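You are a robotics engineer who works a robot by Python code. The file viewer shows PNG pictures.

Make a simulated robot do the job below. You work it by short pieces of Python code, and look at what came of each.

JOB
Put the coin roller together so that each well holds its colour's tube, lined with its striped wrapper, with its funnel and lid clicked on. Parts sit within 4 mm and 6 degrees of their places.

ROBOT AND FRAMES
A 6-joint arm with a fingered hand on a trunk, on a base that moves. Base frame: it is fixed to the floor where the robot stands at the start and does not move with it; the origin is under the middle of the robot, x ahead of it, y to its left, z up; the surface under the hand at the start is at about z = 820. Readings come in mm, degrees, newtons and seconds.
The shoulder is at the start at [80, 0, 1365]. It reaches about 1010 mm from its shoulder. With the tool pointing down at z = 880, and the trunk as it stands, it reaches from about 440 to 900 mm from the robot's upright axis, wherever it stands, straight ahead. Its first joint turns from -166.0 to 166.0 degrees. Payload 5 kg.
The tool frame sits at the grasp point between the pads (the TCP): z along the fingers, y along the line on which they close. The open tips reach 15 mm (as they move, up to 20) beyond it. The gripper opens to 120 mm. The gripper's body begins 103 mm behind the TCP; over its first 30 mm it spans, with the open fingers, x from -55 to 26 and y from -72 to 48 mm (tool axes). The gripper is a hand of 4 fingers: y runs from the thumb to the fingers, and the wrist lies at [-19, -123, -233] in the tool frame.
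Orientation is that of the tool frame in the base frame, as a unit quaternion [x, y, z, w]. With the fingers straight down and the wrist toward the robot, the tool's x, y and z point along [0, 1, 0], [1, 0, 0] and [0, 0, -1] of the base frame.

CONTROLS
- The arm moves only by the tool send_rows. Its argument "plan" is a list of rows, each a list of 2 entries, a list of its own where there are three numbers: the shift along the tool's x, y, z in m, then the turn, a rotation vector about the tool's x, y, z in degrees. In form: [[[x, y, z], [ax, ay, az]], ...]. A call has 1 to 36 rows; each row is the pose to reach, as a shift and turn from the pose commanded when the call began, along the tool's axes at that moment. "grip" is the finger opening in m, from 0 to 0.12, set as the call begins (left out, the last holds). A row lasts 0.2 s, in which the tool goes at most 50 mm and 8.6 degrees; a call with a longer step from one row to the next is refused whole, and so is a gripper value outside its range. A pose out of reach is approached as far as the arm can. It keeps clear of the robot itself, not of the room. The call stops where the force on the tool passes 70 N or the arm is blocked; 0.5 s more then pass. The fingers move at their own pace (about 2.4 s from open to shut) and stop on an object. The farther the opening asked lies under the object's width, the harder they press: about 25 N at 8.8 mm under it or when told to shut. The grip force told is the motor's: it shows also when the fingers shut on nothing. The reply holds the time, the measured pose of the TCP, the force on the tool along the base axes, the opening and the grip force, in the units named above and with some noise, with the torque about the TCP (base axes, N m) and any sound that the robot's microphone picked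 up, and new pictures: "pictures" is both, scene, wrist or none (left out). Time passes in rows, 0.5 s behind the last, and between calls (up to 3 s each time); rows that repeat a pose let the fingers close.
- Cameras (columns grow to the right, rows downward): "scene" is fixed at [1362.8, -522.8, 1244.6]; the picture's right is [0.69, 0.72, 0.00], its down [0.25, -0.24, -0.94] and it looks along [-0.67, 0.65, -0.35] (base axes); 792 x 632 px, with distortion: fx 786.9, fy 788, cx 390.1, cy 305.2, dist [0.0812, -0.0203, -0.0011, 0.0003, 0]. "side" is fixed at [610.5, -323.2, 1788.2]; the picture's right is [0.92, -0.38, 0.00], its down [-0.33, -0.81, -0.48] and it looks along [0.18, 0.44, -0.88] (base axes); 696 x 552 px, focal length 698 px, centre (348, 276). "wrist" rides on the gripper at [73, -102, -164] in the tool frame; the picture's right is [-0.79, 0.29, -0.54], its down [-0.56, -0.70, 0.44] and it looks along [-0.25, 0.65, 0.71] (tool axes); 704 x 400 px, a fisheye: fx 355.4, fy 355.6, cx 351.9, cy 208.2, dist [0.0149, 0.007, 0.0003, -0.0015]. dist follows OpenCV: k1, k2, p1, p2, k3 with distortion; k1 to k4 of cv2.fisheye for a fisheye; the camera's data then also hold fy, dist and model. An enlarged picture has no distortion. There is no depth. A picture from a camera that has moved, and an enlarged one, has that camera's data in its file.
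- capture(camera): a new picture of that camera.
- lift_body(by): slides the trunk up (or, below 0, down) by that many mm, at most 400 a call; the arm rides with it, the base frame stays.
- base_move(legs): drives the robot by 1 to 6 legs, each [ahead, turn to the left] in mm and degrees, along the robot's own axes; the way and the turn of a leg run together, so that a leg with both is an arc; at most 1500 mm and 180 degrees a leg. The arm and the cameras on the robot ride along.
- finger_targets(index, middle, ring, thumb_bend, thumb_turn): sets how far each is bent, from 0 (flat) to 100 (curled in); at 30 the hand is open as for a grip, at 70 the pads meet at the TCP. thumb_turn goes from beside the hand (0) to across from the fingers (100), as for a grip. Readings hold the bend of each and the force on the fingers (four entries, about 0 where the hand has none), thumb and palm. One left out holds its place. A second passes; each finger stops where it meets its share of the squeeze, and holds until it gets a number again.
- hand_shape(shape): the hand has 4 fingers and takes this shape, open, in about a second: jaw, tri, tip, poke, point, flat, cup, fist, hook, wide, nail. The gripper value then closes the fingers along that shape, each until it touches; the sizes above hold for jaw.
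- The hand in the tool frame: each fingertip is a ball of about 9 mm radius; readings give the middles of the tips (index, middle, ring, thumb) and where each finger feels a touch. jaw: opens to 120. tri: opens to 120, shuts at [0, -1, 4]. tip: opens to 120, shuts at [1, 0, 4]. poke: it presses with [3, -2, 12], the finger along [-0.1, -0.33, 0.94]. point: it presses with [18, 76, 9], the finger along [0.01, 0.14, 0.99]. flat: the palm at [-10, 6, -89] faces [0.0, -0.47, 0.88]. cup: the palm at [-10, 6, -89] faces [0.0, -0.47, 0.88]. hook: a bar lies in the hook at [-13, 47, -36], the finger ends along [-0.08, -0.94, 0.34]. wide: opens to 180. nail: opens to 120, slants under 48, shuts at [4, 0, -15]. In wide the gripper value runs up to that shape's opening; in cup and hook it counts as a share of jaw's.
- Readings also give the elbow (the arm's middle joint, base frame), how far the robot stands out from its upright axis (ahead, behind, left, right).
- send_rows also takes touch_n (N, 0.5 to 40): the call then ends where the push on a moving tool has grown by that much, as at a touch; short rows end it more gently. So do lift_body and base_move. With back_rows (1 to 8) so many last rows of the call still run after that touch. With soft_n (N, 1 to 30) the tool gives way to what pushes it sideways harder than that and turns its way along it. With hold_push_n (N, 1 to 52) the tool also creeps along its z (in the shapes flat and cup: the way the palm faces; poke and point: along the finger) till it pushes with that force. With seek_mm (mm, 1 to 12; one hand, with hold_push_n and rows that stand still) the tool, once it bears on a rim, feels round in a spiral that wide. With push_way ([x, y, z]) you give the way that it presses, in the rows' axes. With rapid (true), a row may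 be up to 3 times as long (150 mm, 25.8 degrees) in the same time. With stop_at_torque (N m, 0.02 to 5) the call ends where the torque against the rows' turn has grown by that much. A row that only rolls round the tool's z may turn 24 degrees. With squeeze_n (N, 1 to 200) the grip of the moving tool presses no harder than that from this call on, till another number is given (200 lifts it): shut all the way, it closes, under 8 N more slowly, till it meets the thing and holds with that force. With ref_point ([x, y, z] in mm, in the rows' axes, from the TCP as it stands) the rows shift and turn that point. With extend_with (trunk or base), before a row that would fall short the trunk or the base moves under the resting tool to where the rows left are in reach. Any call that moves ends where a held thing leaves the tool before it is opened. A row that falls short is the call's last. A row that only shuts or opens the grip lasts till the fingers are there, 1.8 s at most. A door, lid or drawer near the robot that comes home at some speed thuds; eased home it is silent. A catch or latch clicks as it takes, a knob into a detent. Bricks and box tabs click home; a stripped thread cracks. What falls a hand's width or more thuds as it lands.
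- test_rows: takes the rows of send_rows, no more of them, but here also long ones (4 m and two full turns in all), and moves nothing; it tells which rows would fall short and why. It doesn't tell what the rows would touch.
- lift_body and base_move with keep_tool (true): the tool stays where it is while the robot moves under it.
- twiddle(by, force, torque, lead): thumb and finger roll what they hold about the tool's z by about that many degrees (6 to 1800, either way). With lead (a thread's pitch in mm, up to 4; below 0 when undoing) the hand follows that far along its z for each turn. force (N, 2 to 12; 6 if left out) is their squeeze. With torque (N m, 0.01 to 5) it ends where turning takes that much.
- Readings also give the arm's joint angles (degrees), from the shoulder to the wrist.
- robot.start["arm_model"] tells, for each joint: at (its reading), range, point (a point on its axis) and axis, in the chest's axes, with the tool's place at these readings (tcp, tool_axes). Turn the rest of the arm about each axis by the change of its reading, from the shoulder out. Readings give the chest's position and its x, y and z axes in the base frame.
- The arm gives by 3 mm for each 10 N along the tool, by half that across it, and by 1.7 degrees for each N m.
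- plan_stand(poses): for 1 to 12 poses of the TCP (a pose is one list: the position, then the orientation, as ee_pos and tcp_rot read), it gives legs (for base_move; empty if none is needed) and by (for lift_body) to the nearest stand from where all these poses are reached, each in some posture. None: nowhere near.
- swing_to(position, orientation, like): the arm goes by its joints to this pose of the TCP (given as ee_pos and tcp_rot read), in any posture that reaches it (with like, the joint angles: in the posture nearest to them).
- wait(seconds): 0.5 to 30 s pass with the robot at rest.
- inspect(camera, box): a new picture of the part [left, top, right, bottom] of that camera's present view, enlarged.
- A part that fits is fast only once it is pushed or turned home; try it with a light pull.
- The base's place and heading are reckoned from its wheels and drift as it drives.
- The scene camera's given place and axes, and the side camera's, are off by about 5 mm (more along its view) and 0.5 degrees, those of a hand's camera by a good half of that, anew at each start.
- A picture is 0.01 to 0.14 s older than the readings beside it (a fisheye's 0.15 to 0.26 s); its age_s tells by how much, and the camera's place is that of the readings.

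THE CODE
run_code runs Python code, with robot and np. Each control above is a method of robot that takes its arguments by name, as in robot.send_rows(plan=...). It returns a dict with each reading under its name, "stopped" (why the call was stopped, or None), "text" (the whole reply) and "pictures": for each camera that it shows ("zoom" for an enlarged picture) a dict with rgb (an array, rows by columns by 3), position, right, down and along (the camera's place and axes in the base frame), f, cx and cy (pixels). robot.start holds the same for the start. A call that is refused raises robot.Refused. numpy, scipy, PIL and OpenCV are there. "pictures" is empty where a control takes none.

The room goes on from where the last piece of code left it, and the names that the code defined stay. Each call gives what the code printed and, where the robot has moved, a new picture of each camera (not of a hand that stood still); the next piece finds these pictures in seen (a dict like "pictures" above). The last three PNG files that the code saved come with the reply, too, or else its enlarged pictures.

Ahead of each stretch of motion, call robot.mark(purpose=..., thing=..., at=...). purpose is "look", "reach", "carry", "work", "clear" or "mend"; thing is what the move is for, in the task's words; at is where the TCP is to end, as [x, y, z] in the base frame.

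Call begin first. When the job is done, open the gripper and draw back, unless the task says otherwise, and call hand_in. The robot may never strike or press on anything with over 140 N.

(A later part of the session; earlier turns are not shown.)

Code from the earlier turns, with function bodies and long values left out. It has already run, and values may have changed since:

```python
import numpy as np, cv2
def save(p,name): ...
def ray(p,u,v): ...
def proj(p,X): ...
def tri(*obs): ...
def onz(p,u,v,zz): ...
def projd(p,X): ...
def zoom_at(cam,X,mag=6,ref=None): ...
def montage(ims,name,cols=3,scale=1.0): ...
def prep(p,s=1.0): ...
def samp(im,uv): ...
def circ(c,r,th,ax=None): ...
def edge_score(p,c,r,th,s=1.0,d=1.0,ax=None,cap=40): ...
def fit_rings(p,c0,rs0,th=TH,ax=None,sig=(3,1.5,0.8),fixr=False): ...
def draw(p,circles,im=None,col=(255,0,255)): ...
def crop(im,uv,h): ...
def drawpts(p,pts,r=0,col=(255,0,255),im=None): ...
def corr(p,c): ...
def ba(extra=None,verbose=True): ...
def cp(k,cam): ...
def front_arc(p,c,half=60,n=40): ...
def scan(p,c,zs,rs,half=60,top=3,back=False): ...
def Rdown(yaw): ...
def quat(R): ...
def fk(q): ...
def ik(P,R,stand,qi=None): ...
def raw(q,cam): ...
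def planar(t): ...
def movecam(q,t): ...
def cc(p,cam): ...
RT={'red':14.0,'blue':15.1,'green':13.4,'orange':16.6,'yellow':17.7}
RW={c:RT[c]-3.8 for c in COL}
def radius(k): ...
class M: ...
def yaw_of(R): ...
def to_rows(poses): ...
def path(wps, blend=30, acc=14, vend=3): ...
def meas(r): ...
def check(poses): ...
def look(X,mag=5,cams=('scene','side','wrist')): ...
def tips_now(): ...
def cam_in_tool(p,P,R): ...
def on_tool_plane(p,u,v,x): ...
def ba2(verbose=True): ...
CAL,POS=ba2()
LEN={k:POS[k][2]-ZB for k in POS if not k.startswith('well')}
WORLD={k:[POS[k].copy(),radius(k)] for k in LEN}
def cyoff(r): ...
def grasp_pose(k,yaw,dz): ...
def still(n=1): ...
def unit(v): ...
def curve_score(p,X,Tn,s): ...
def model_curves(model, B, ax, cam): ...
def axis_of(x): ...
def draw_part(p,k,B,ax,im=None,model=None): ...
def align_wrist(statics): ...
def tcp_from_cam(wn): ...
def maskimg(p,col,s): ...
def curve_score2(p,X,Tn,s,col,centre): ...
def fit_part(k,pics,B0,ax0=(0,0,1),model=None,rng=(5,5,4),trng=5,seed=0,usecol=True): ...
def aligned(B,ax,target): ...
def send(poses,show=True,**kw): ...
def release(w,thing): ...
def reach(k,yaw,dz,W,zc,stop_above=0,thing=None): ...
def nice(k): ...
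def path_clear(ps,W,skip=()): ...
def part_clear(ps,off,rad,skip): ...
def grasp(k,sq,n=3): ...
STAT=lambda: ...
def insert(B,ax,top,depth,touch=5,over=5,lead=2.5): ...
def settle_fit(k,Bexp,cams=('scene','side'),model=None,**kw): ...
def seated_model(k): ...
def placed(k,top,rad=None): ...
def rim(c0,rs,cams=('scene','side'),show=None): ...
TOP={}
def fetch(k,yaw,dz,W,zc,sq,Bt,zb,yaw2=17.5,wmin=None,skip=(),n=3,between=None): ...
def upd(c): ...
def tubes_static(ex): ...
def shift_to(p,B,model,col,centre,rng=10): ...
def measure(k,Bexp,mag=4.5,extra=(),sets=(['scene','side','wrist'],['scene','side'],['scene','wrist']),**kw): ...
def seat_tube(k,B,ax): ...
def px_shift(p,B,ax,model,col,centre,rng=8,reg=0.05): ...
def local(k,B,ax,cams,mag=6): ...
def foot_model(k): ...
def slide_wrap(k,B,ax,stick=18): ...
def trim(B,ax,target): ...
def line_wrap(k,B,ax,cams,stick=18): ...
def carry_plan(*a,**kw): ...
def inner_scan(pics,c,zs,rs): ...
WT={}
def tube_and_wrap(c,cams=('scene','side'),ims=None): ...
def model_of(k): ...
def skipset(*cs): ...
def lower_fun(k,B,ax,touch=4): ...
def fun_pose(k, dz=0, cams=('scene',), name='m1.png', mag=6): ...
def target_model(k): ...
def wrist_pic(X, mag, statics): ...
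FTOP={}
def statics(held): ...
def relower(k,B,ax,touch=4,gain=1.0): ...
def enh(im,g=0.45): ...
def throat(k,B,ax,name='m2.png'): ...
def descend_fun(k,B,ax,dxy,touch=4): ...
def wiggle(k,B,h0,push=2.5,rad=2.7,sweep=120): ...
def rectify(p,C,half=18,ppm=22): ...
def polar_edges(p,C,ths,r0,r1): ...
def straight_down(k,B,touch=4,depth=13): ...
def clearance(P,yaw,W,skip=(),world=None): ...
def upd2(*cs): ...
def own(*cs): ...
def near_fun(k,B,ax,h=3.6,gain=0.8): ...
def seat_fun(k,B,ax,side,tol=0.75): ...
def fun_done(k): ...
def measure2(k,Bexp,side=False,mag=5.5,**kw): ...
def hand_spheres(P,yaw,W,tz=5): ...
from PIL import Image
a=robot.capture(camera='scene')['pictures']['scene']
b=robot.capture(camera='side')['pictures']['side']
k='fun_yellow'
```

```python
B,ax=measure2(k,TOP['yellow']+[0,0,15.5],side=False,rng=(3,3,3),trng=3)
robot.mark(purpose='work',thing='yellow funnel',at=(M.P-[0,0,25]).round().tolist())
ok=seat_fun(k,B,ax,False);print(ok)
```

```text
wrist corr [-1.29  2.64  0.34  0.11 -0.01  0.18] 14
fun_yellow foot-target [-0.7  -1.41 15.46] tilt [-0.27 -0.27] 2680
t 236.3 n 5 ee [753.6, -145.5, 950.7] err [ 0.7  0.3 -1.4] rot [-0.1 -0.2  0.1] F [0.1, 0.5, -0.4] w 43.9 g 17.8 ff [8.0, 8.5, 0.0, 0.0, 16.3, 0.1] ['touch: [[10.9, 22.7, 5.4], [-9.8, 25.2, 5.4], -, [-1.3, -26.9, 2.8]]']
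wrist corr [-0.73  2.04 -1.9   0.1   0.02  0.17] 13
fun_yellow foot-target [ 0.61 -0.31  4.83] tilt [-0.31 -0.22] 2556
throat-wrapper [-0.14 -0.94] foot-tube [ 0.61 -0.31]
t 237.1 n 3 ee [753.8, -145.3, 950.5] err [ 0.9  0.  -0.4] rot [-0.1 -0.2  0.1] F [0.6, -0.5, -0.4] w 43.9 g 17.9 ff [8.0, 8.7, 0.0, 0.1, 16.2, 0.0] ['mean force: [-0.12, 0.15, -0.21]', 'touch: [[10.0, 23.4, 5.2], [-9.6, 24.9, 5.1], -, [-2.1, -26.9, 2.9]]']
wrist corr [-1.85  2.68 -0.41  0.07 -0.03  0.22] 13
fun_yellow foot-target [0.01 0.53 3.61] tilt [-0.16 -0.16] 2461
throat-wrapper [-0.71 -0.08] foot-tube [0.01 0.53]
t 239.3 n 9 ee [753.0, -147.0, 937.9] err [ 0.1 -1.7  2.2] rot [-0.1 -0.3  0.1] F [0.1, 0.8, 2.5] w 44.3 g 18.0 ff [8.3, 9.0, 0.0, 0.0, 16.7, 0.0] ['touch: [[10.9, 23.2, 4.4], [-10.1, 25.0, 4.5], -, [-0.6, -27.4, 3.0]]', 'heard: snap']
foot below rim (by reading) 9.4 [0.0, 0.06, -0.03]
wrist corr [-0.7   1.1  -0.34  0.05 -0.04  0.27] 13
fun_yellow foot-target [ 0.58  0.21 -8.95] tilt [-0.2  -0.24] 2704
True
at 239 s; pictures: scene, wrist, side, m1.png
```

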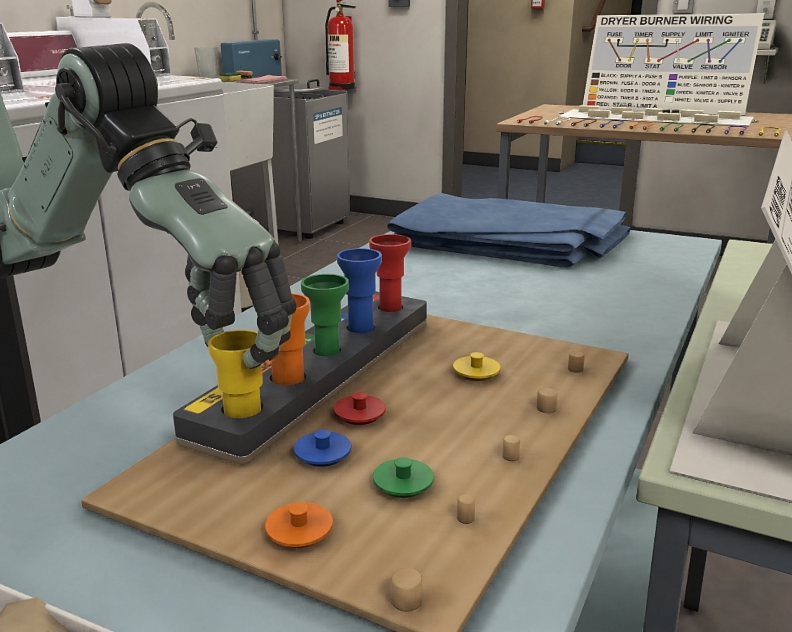

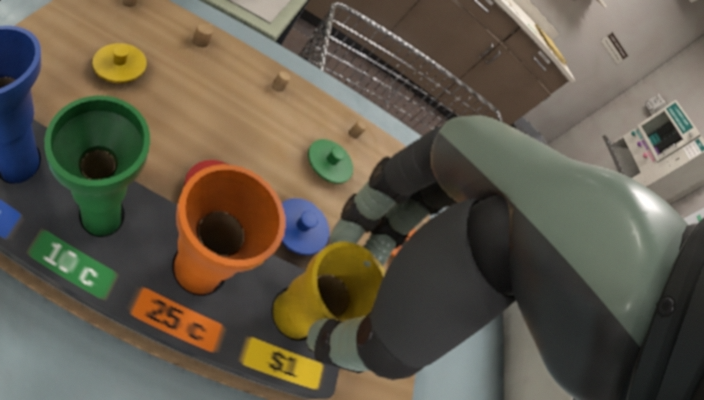

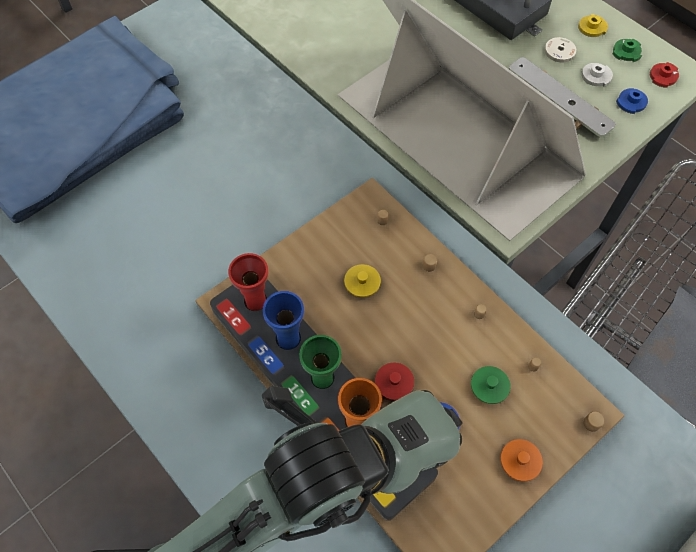

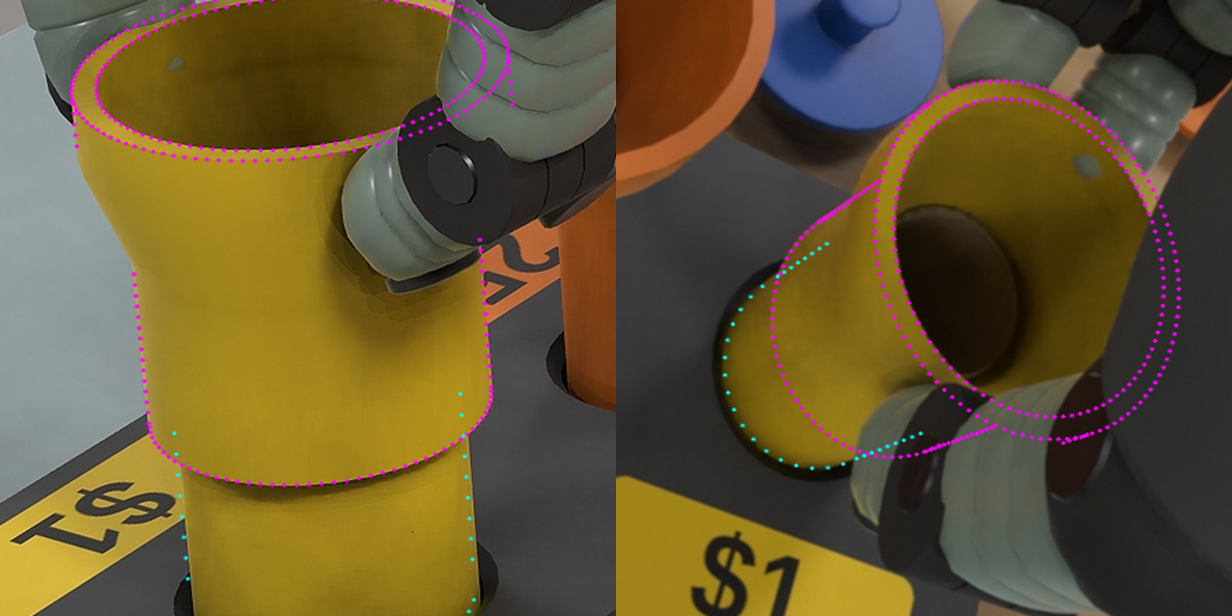

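```python
FTOP['yellow']=M.B+M.ax*LEN[k];placed('fun_yellow',FTOP['yellow']);print(FTOP['yellow'])
ims=[]
for c in('red','blue','green','orange'):
    X,out=rim(FTOP[c],[24,27],show=ims);print(c,X.round(2),(X-FTOP[c]).round(2),[(o[0].round(1).tolist(),round(o[1])) for o in out])
montage(ims,'a.png',4)
for kk in('lid_red','lid_blue','lid_green','lid_orange','lid_yellow'):
    row=[]
    for yaw in range(-75,106,15):
        G,R=grasp_pose(kk,yaw,1)
        cl=min(clearance(G+[0,0,h],yaw,26,[kk])[0] for h in(0,20,40,60,80))
        row.append((yaw,cl,'X' if check([(G,R),(G+[0,0,60],R),(G+[0,0,130],R)]) else ''))
    print(kk,row)
```

```text
[ 752.47171396 -147.73577249  939.5019146 ]
red [658.68 150.53 959.03] [-0.62 -0.04  0.01] [([658.7, 150.5, 959.0], 9), ([658.7, 150.5, 959.0], 7)]
blue [682.38  75.97 961.06] [-0.67  0.94 -0.03] [([682.4, 76.0, 961.1], 8), ([682.4, 75.9, 961.1], 7)]
green [705.35   2.46 951.  ] [-0.36  0.   -0.  ] [([705.3, 2.5, 951.0], 8), ([705.3, 2.4, 951.0], 6)]
orange [728.6  -72.35 952.98] [0.29 0.45 0.14] [([728.3, -72.1, 952.8], 4), ([728.6, -72.3, 952.8], 7)]
lid_red [(-75, 6.5, 'X'), (-60, 8.4, 'X'), (-45, 8.4, ''), (-30, 3.9, ''), (-15, 3.0, ''), (0, -3.6, ''), (15, -11.8, ''), (30, -14.1, ''), (45, -10.8, ''), (60, -1.8, ''), (75, 10.2, ''), (90, 23.0, ''), (105, 23.2, 'X')]
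lid_blue [(-75, 14.9, 'X'), (-60, 11.0, ''), (-45, 13.0, ''), (-30, 13.6, ''), (-15, 12.9, ''), (0, 2.5, ''), (15, -4.5, ''), (30, -5.3, ''), (45, 0.6, ''), (60, 10.7, ''), (75, 22.8, ''), (90, 28.2, ''), (105, 28.7, 'X')]
lid_green [(-75, 41.3, ''), (-60, 34.5, ''), (-45, 26.0, ''), (-30, 19.9, ''), (-15, 17.6, ''), (0, 19.9, ''), (15, 17.8, ''), (30, 19.1, ''), (45, 24.6, ''), (60, 32.7, ''), (75, 40.5, ''), (90, 45.8, 'X'), (105, 48.8, 'X')]
lid_orange [(-75, 62.9, ''), (-60, 63.4, ''), (-45, 63.1, ''), (-30, 58.5, ''), (-15, 56.3, ''), (0, 57.2, ''), (15, 53.7, ''), (30, 56.8, ''), (45, 57.3, ''), (60, 53.1, ''), (75, 51.5, ''), (90, 51.8, 'X'), (105, 52.7, 'X')]
lid_yellow [(-75, 65.4, 'X'), (-60, 57.2, ''), (-45, 51.9, ''), (-30, 43.9, ''), (-15, 39.1, ''), (0, 35.5, ''), (15, 34.3, ''), (30, 33.7, ''), (45, 32.2, ''), (60, 30.8, ''), (75, 34.4, ''), (90, 45.2, ''), (105, 55.6, '')]
at 239 s; pictures: a.png
```

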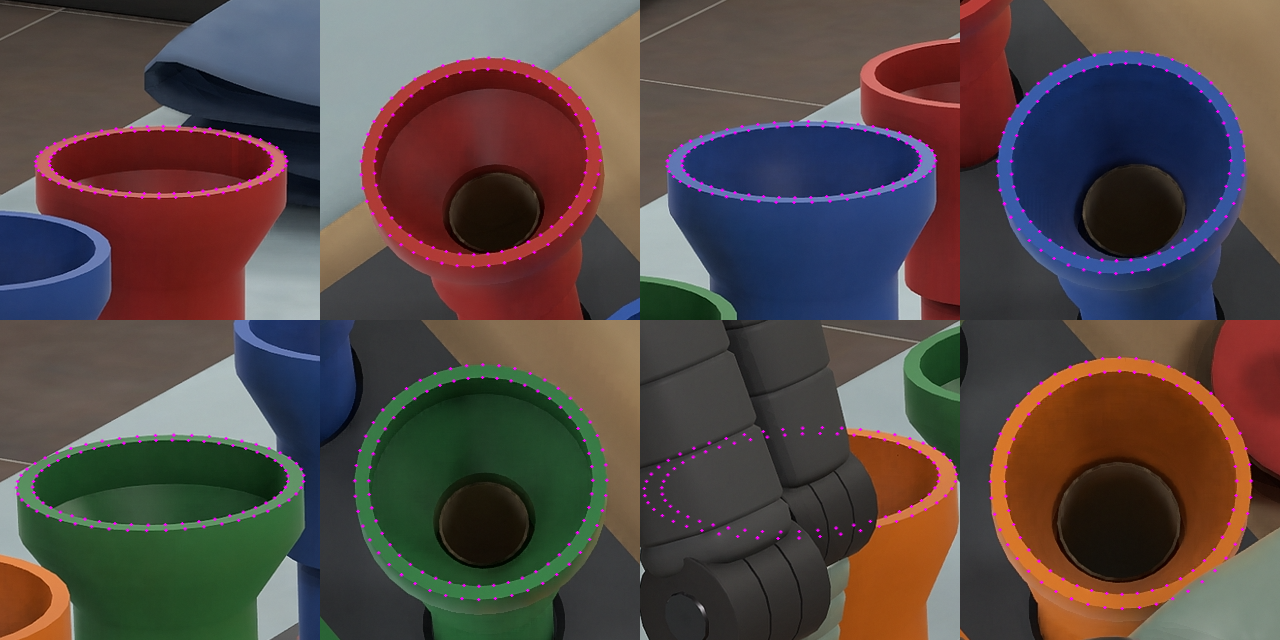

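```python
for c in('red','blue','green','orange'):
    FTOP[c]=rim(FTOP[c],[24,27])[0];WORLD['fun_'+c][0]=FTOP[c].copy()
ims=[]
for c in('red','green','orange','yellow','blue'):
    kk='lid_'+c;B0=POS[kk]-[0,0,LEN[kk]]
    Lk=look(B0+[0,0,10],6,('scene','side') if c!='blue' else ('scene',))
    B,ax=fit_part(kk,list(Lk.values()),B0,rng=(2,2,1.5 if c!='blue' else 0.01),trng=0)
    print(kk,(B-B0).round(2),round(fit_part.score))
    if c in('orange','blue'):
        for cam in Lk:ims.append(cv2.resize(crop(draw_part(Lk[cam],kk,B,ax),proj(Lk[cam],B+[0,0,10]),220),None,fx=1.2,fy=1.2))
montage(ims,'a.png',3)
k='lid_blue';G,R=grasp_pose(k,75,1.5);print(G,cyoff(7))
ps=path([(np.r_[M.P[:2],980],Rdown(yaw_of(M.R)+3),25),(np.r_[G[:2],975],R,46),(G,R,16)],blend=[14,45])
print(len(ps),check(ps),path_clear(ps,64,[k,'fun_yellow']+own('yellow')))
for p,R_ in ps:print(p.round(),round(yaw_of(R_)),clearance(p,yaw_of(R_),64,[k]),clearance(p,yaw_of(R_),26,[k]))
```

```text
lid_red [-0.08  0.08  0.13] 2387
lid_green [0.07 0.16 0.08] 2332
lid_orange [ 0.12 -0.08  0.02] 2578
lid_yellow [-0.15  0.07  0.11] 2712
lid_blue [-0.16  0.11  0.02] 1294
[ 833.43801687 -113.70240722  856.43977863] 2.18685725716572
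19 [] (14.7, 'base')
[ 753. -145.  948.] 11 (3.6, 'fun_yellow') (-6.4, 'fun_yellow')
[ 753. -145.  971.] 12 (20.3, 'fun_yellow') (16.6, 'fun_yellow')
[ 760. -142.  979.] 16 (25.6, 'fun_yellow') (24.2, 'fun_yellow')
[ 765. -140.  979.] 22 (25.2, 'fun_yellow') (24.7, 'fun_yellow')
[ 775. -137.  979.] 30 (24.1, 'fun_yellow') (24.1, 'fun_yellow')
[ 784. -133.  978.] 37 (23.5, 'fun_yellow') (23.5, 'fun_yellow')
[ 794. -129.  977.] 45 (22.9, 'fun_yellow') (22.9, 'fun_yellow')
[ 804. -125.  976.] 52 (21.3, 'fun_yellow') (22.3, 'fun_yellow')
[ 813. -122.  973.] 60 (21.1, 'fun_yellow') (24.8, 'fun_yellow')
[ 820. -119.  968.] 67 (24.7, 'fun_yellow') (29.0, 'fun_yellow')
[ 824. -117.  964.] 72 (28.4, 'fun_yellow') (32.8, 'fun_yellow')
[ 828. -116.  958.] 75 (30.7, 'fun_yellow') (35.6, 'fun_yellow')
[ 833. -114.  943.] 75 (32.3, 'fun_yellow') (37.5, 'fun_yellow')
[ 833. -114.  928.] 75 (31.0, 'fun_yellow') (34.1, 'fun_yellow')
[ 833. -114.  912.] 75 (29.5, 'fun_yellow') (32.8, 'fun_yellow')
[ 833. -114.  897.] 75 (28.0, 'base') (29.7, 'fun_yellow')
[ 833. -114.  881.] 75 (20.3, 'base') (27.0, 'fun_yellow')
[ 833. -114.  866.] 75 (17.6, 'base') (23.3, 'fun_yellow')
[ 833. -114.  856.] 75 (14.7, 'base') (22.8, 'fun_yellow')
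at 239 s; pictures: a.png
```

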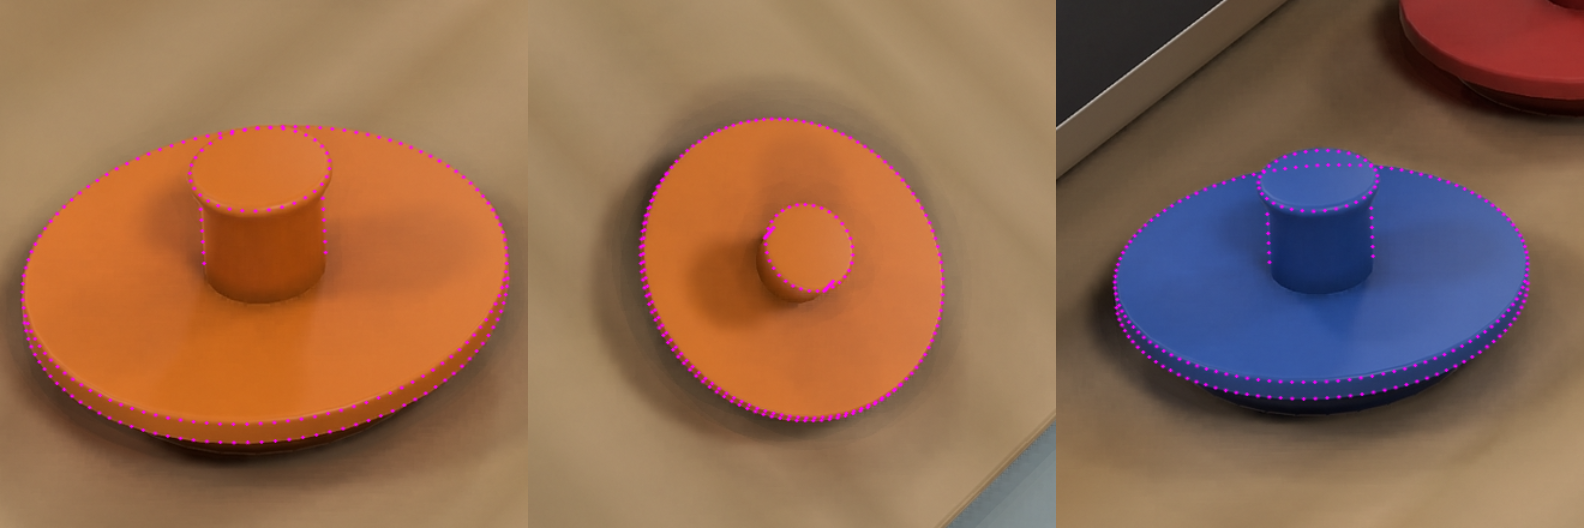

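```python
release(64,'yellow funnel')
k='lid_blue';G,R=grasp_pose(k,75,1.5)
robot.mark(purpose='reach',thing='blue lid',at=G.round().tolist())
r=send(path([(np.r_[M.P[:2],980],Rdown(yaw_of(M.R)+3),25),(np.r_[G[:2],955],R,46)],blend=[14]),grip=64)
assert not r['stopped']
r=send(path([(G+[0,0,10],R,24),(G,R,7)],blend=[3]),grip=26);print(r['fingertips'])
Lk=look(POS[k]-[0,0,8],5,('scene','side','wrist'))
montage([Lk[c]['rgb'] for c in Lk],'a.png',3)
```

```text
t 240.7 n 1 ee [753.1, -147.0, 935.9] err [ 0.2 -1.7  0.2] rot [-0.1 -0.2  0.1] F [-0.1, -0.1, -0.1] w 63.8 g 0.0 ff [0.1, 0.0, 0.0, 0.0, 0.0, 0.0] ['mean force: [0.28, 0.12, 0.92]']
t 243.8 n 13 ee [833.1, -114.3, 954.7] err [-0.3 -0.6 -0.3] rot [-0.  -0.2 -0.1] F [0.0, 0.2, 0.0] w 64.0 g 0.1 ff [0.1, 0.0, 0.1, 0.0, 0.0, 0.0] []
t 245.7 n 7 ee [834.2, -114.1, 857.4] err [ 0.8 -0.4  1. ] rot [ 0.2 -0.3  0.1] F [1.4, 0.1, 3.7] w 25.2 g 0.0 ff [2.6, 1.1, 0.0, 0.0, 0.0, 0.1] ['touch: [[15.1, 21.0, 15.0], [-16.8, 17.6, 15.4], -, -]']
[[11.2, 21.0, 5.1], [-11.8, 21.0, 4.9], [-32.9, -8.0, -64.9], [-1.2, -23.2, 3.9]]
at 246 s; pictures: scene, wrist, side
```

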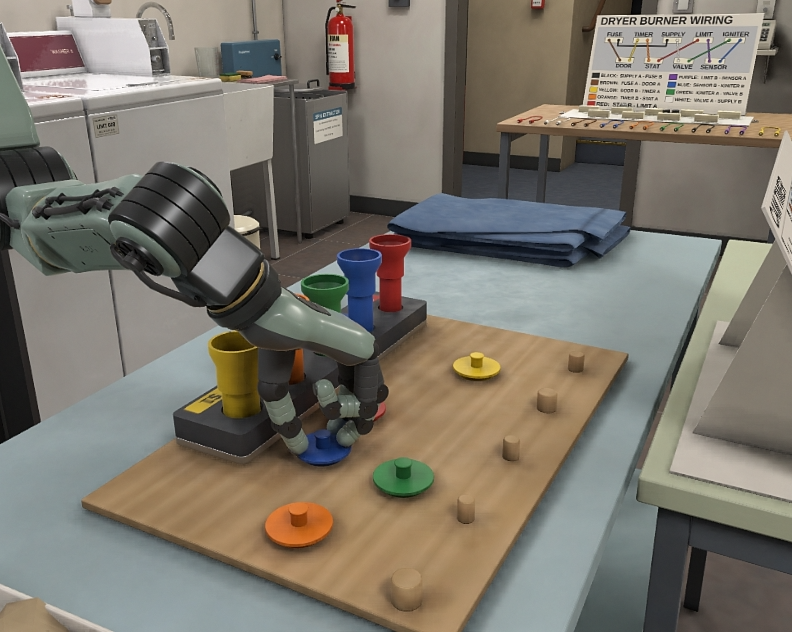

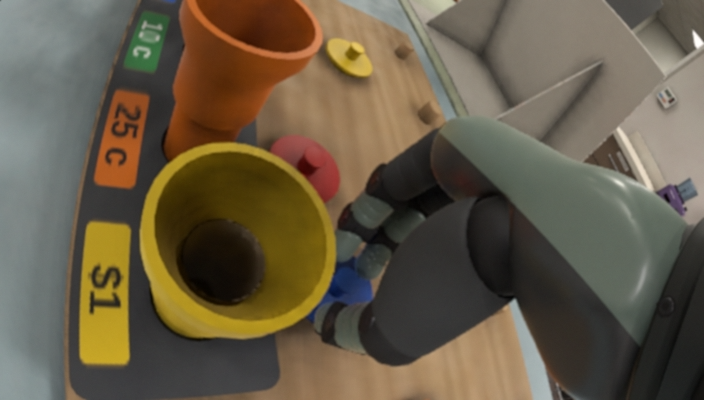

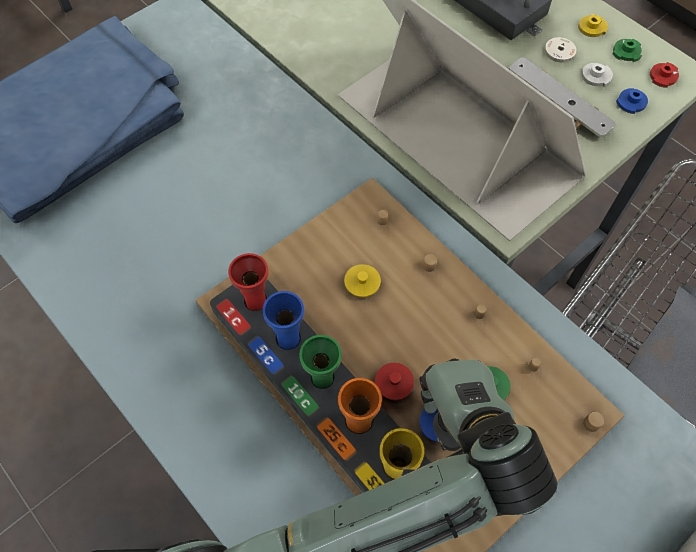

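```python
Lk=look(POS[k]-[0,0,8],6,('scene','wrist'))
Image.fromarray(Lk['scene']['rgb']).save('z1.png');Image.fromarray(Lk['wrist']['rgb']).save('z2.png')
```

```text
at 246 s; pictures: z1.png, z2.png
```

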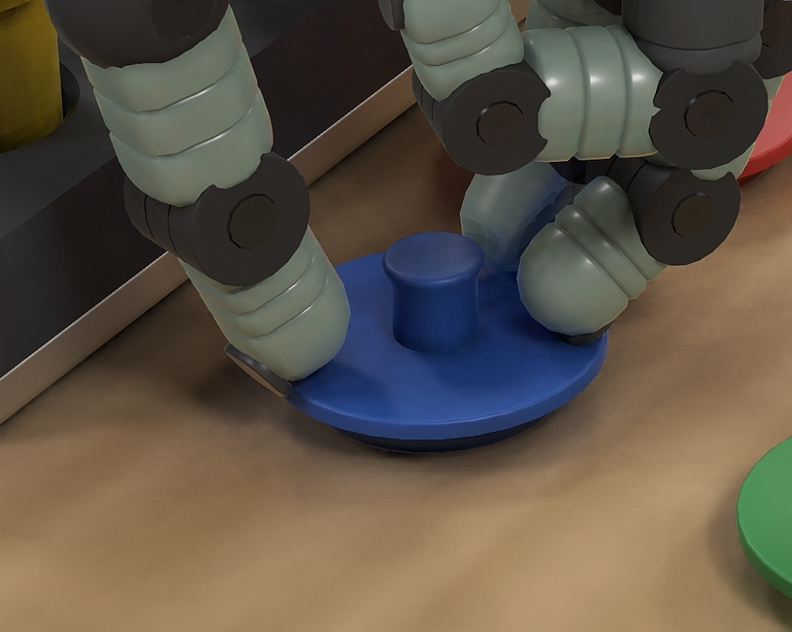

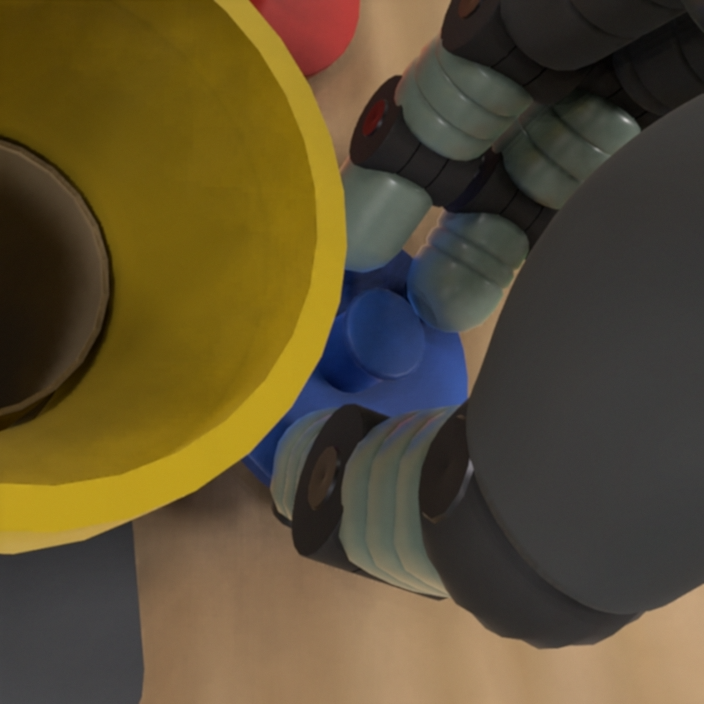

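```python
M.P=M.P.copy()
r=send([(M.P+[0,0,.8],M.R)]*3,grip=0,squeeze_n=14);print(r['fingertips'])
M.off=POS[k]-[0,0,LEN[k]]-M.P;M.offR=M.R.copy()
Lk=look(POS[k]-[0,0,8],6,('scene','wrist'))
Image.fromarray(Lk['scene']['rgb']).save('z1.png');Image.fromarray(Lk['wrist']['rgb']).save('z2.png')
B,ax=fit_part(k,[Lk['scene']],POS[k]-[0,0,LEN[k]],rng=(2,2,.01),trng=3);print(B-POS[k],ax)
```

```text
t 247.2 n 3 ee [834.2, -112.3, 857.5] err [0.8 1.4 0.3] rot [ 0.1 -0.2  0.1] F [-0.2, 1.9, 2.6] w 9.7 g 11.9 ff [3.6, 0.2, 0.1, 0.0, 0.1, 0.1] ['mean force: [0.31, 0.55, 2.69]', 'touch: [[6.8, 10.3, 10.6], -, -, -]']
[[12.2, 9.6, 6.2], [-11.3, 12.1, 4.7], [-32.9, -8.0, -64.9], [-0.1, -22.0, 4.5]]
[ -1.39872878  -0.26438853 -23.26222774] [ 0.00481835 -0.00924872  0.99994562]
at 247 s; pictures: scene, wrist, side, z1.png, z2.png
```

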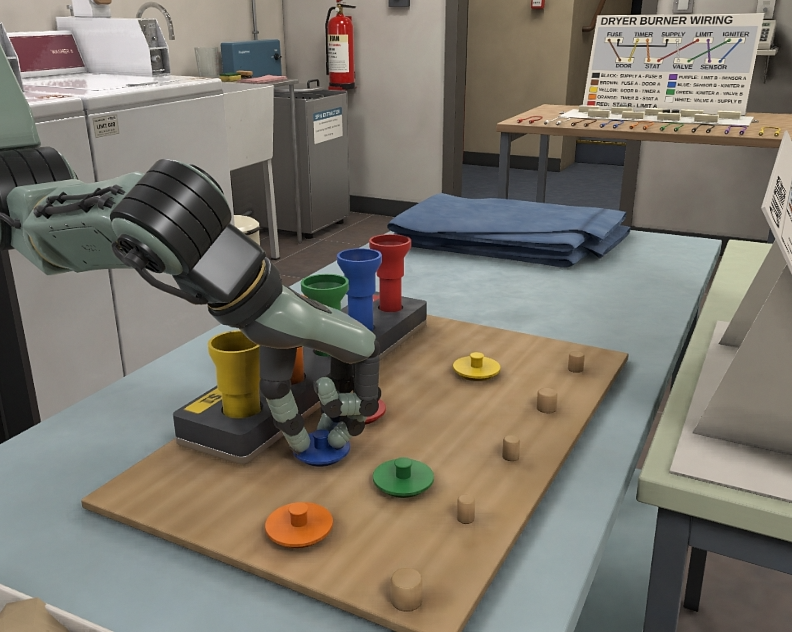

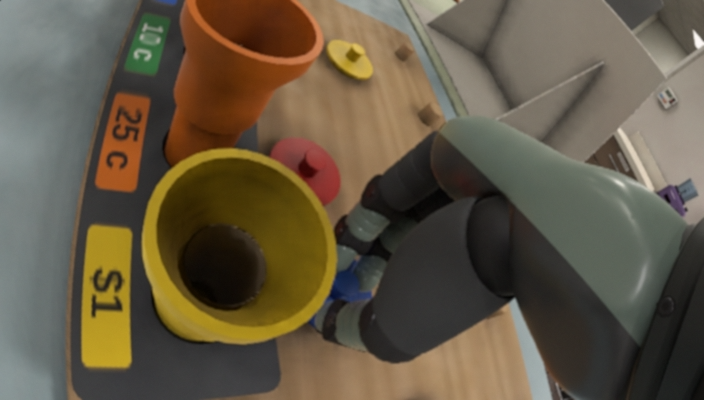

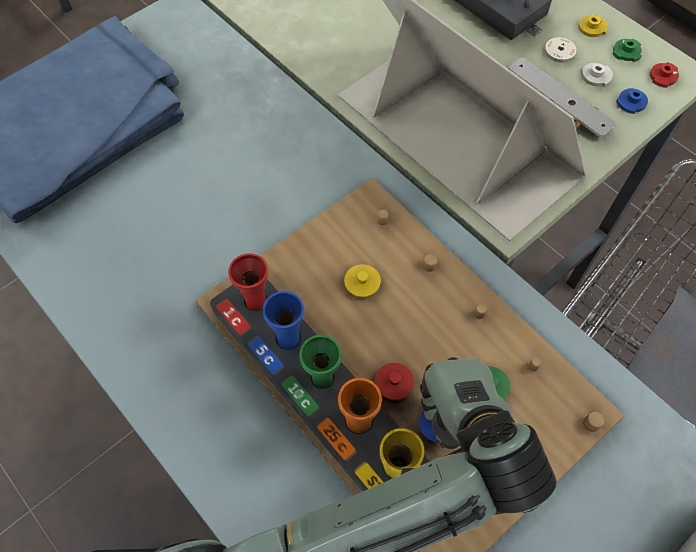

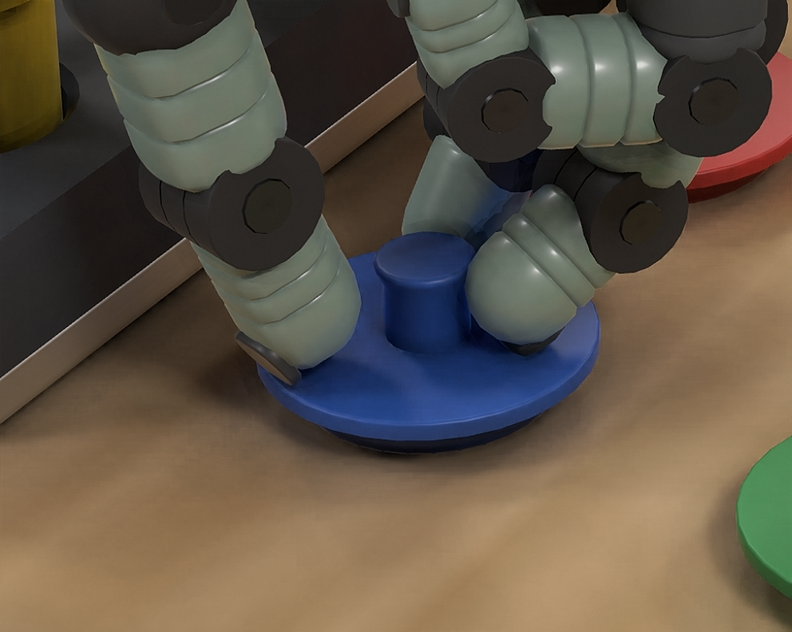

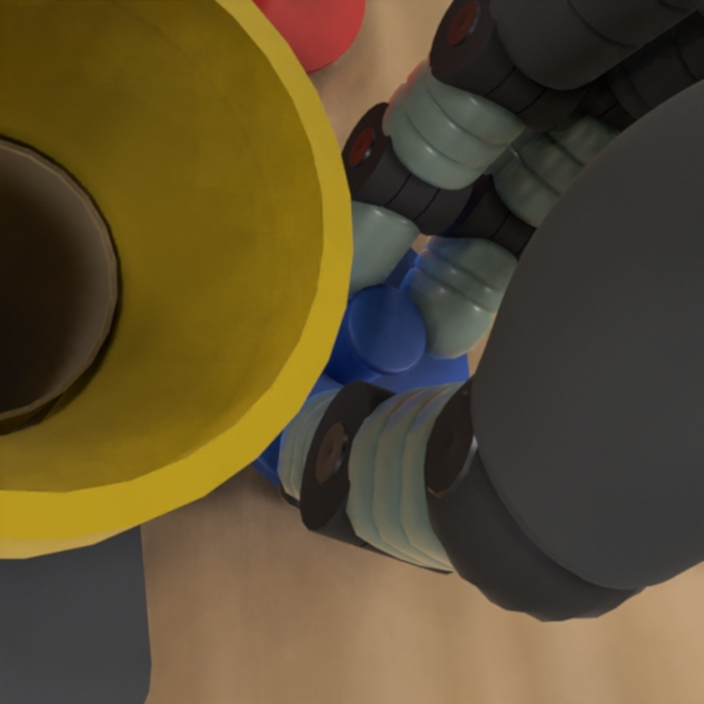

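```python
r=robot.wait(seconds=0.5);print(r['text'])
Lk=look(POS[k]-[0,0,8],6,('scene',))
Image.fromarray(Lk['scene']['rgb']).save('z1.png')
```

```text
clock: 247.7
ee_pos: [834.4, -113.9, 856.5]
tcp_rot: [0.131, 0.991, 0.0, 0.001]
ft_force: [0.2, -0.4, 0.2]
mean force: [-0.25, 0.31, 0.93]
torque: [-0.04, -0.01, -0.02]
grip_width: 10.9
grip_force: 11.0
shape: tri
bend: [70.0, 70.0, 98.0, 64.0, 100.0]
finger forces: [5.8, 3.8, 0.1, 0.0, 9.0, 0.0]
fingertips: [[10.6, 8.5, 4.5], [-11.2, 10.2, 4.4], [-33.0, -8.4, -71.2], [1.0, -17.0, 3.4]]
touch: [[5.3, 7.5, 5.3], [-6.0, 5.5, 1.6], -, [1.2, -10.6, 3.6]]
joint angles: [10.9, 33.3, 0.0, 70.6, 35.9, -93.3, -71.5]
elbow: [481.9, -228.7, 1047.1]
trunk travel left (down, up): [-644.0, 196.0]
robot x, y, heading: [147.5, -229.0, 8.9]
stands out: [764.0, 296.0, 338.0, 338.0]
chest position: [145.9, -229.4, 1365.3]
chest axes: [[0.988, 0.1542, 0.0], [-0.1542, 0.988, -0.0001], [0.0, 0.0001, 1.0]]
at 248 s; pictures: scene, wrist, side, z1.png
```

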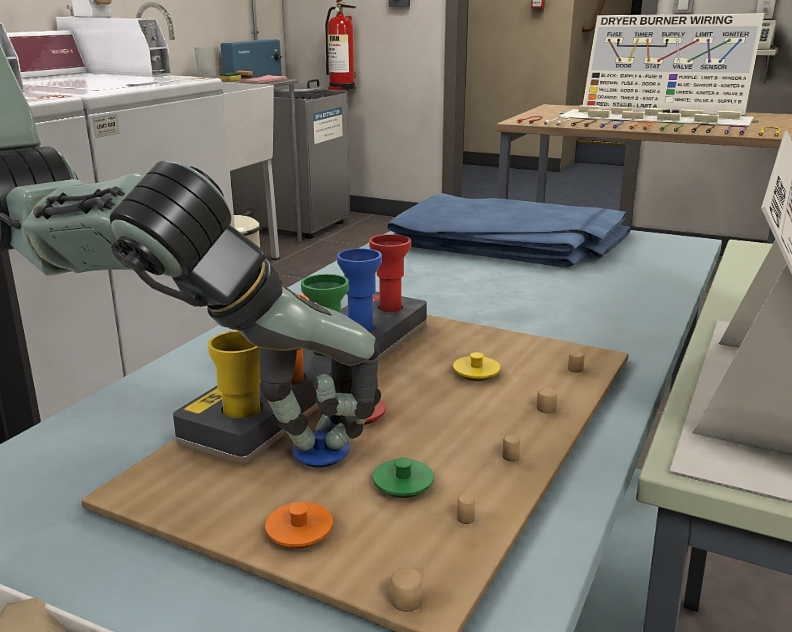

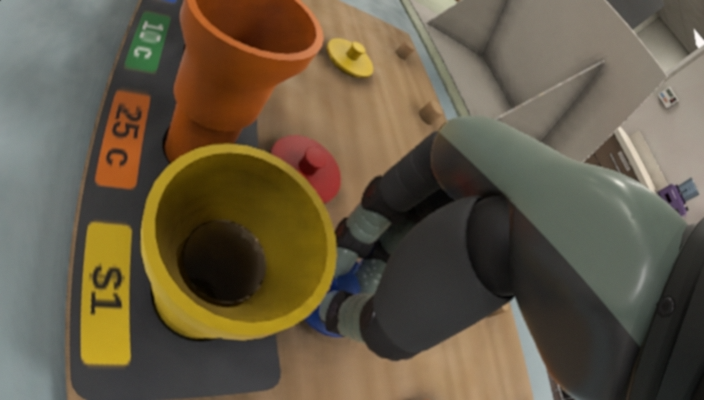

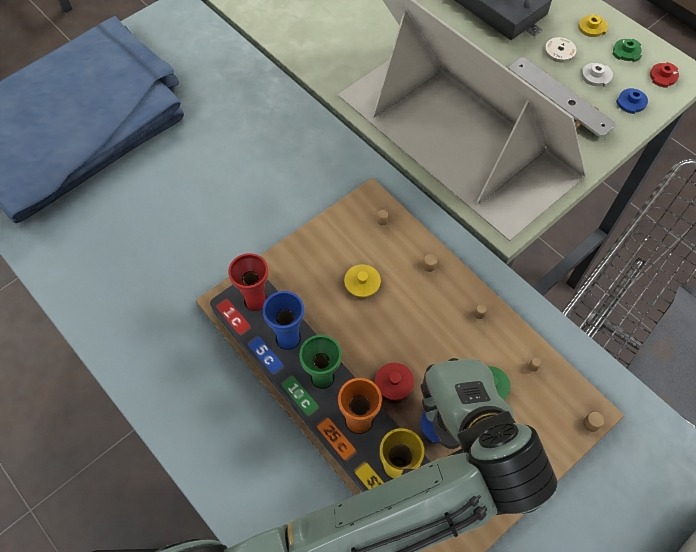

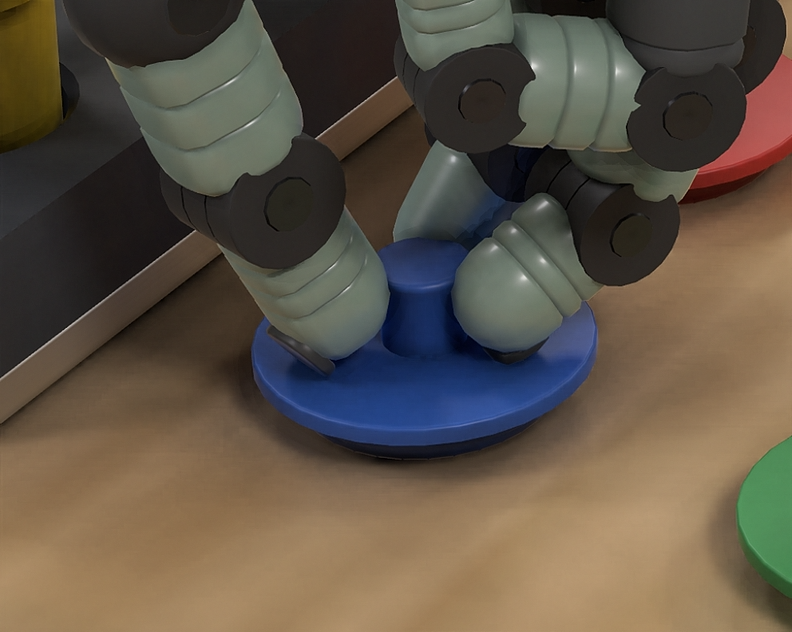

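```python
B,ax=fit_part(k,[Lk['scene']],POS[k]-[0,0,LEN[k]],rng=(4,4,.01),trng=3);print(B-POS[k],ax)
M.off=B-M.P;M.offR=M.R.copy();print('in tool',M.R.T@M.off)
ps=carry_plan(k,FTOP['blue']+[0,0,4.5],980,10,skip=['fun_blue']+own('blue'),rad=28)
robot.mark(purpose='carry',thing='blue lid',at=ps[-1][0].round().tolist())
r=send(ps);print(r['fingertips'])
B,ax=measure2(k,FTOP['blue']+[0,0,4.5],side=True,rng=(4,4,3),trng=5)
```

```text
[ -1.53091154  -0.84830996 -24.07040781] [-0.0010314  -0.01299609  0.99991502]
in tool [ 1.00918822  0.9712237  26.37040781]
part clearance (23.7, 'fun_red') hand (22.9, 'fun_yellow')
t 251.7 n 19 ee [680.8, 74.2, 991.7] err [-0.8 -0.6 -0.2] rot [-0.1 -0.1  0.4] F [0.0, 0.3, -0.4] w 8.8 g 13.6 ff [8.5, 10.7, 0.1, 0.0, 12.5, 0.0] ['touch: [[7.3, 5.9, 5.0], [-8.2, 5.1, 4.0], -, [0.7, -8.2, 3.1]]']
[[12.1, 8.6, 3.5], [-11.5, 9.3, 4.3], [-33.3, -5.5, -77.8], [-0.1, -16.1, 2.8]]
lid_blue foot-target [-1.35 -0.69  3.69] tilt [-0.65  1.14] 1603
at 252 s; pictures: scene, wrist, side, m1.png
```

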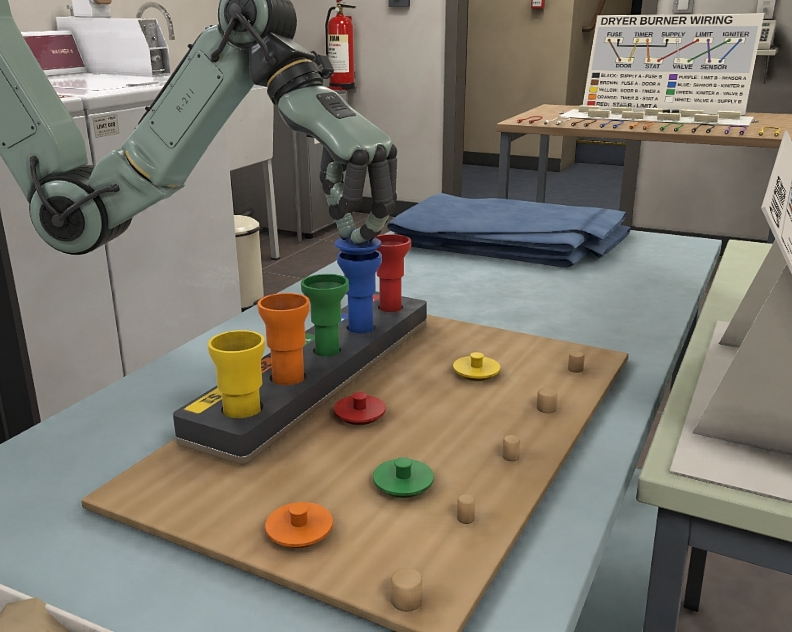

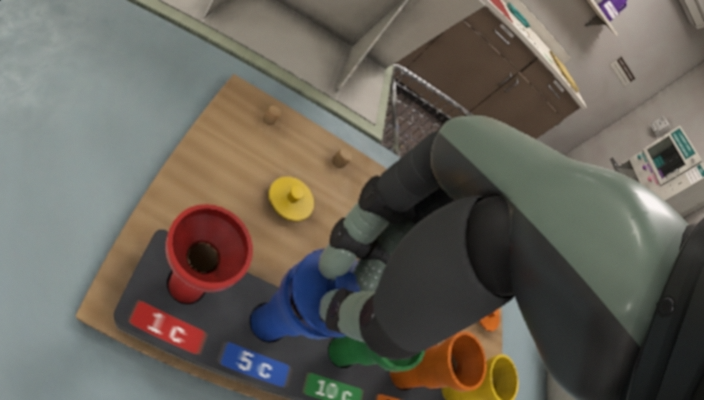

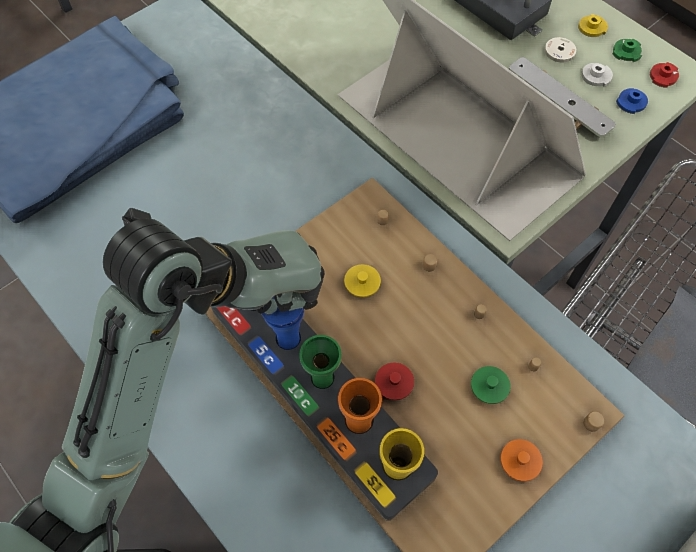

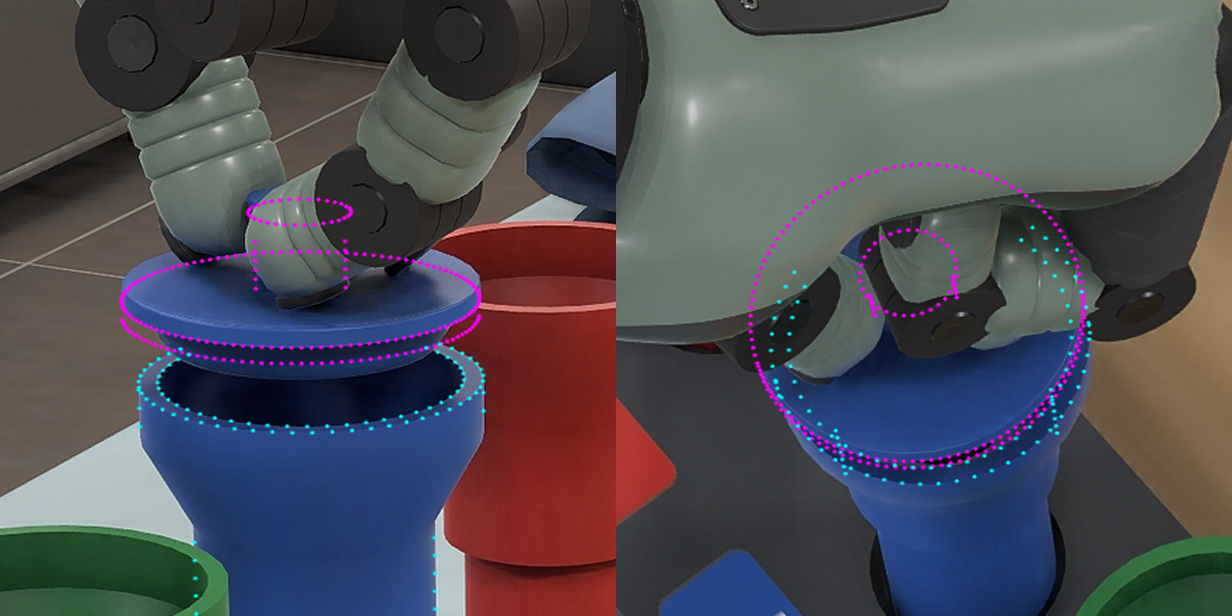

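```python
X=FTOP['blue']+[0,0,10]
Lk=look(X,6,('scene','side'))
def lidm(rp,hl=6.3):return [('ring',9.3,27.9,110),('ring',hl,27.9,88),('side',hl,9.2,28),('ring',0,rp,80),('side',0,2.5,rp+.1)]
res=[]
for rp in(21.5,22,22.5,23,23.5):
    B,ax=fit_part(k,list(Lk.values()),FTOP['blue']+[-1,-1,7],model=lidm(rp),rng=(3,3,2.5),trng=4);res.append((fit_part.score,rp,B,ax))
    print(rp,round(fit_part.score),(B-FTOP['blue']).round(2),np.degrees(ax[:2]).round(2))
_,rp,B,ax=max(res,key=lambda t:t[0])
ims=[]
for c in Lk:
    ims.append(cv2.resize(crop(draw_part(Lk[c],k,B,ax,model=lidm(rp)),proj(Lk[c],X),160),None,fx=2.4,fy=2.4,interpolation=cv2.INTER_CUBIC))
montage(ims,'m1.png',2)
Image.fromarray(cv2.resize(crop(Lk['scene']['rgb'],proj(Lk['scene'],X),160),None,fx=3,fy=3,interpolation=cv2.INTER_CUBIC)).save('z1.png')
```

```text
21.5 1528 [-1.22 -0.59  6.2 ] [-1.44  1.49]
22 1566 [-1.22 -0.6   6.24] [-1.44  1.44]
22.5 1595 [-1.29 -0.56  6.42] [-1.13  1.14]
23 1539 [-1.12 -2.77  6.09] [-2.    3.48]
23.5 1522 [-1.11 -2.43  6.09] [-2.07  3.06]
at 252 s; pictures: m1.png, z1.png
```

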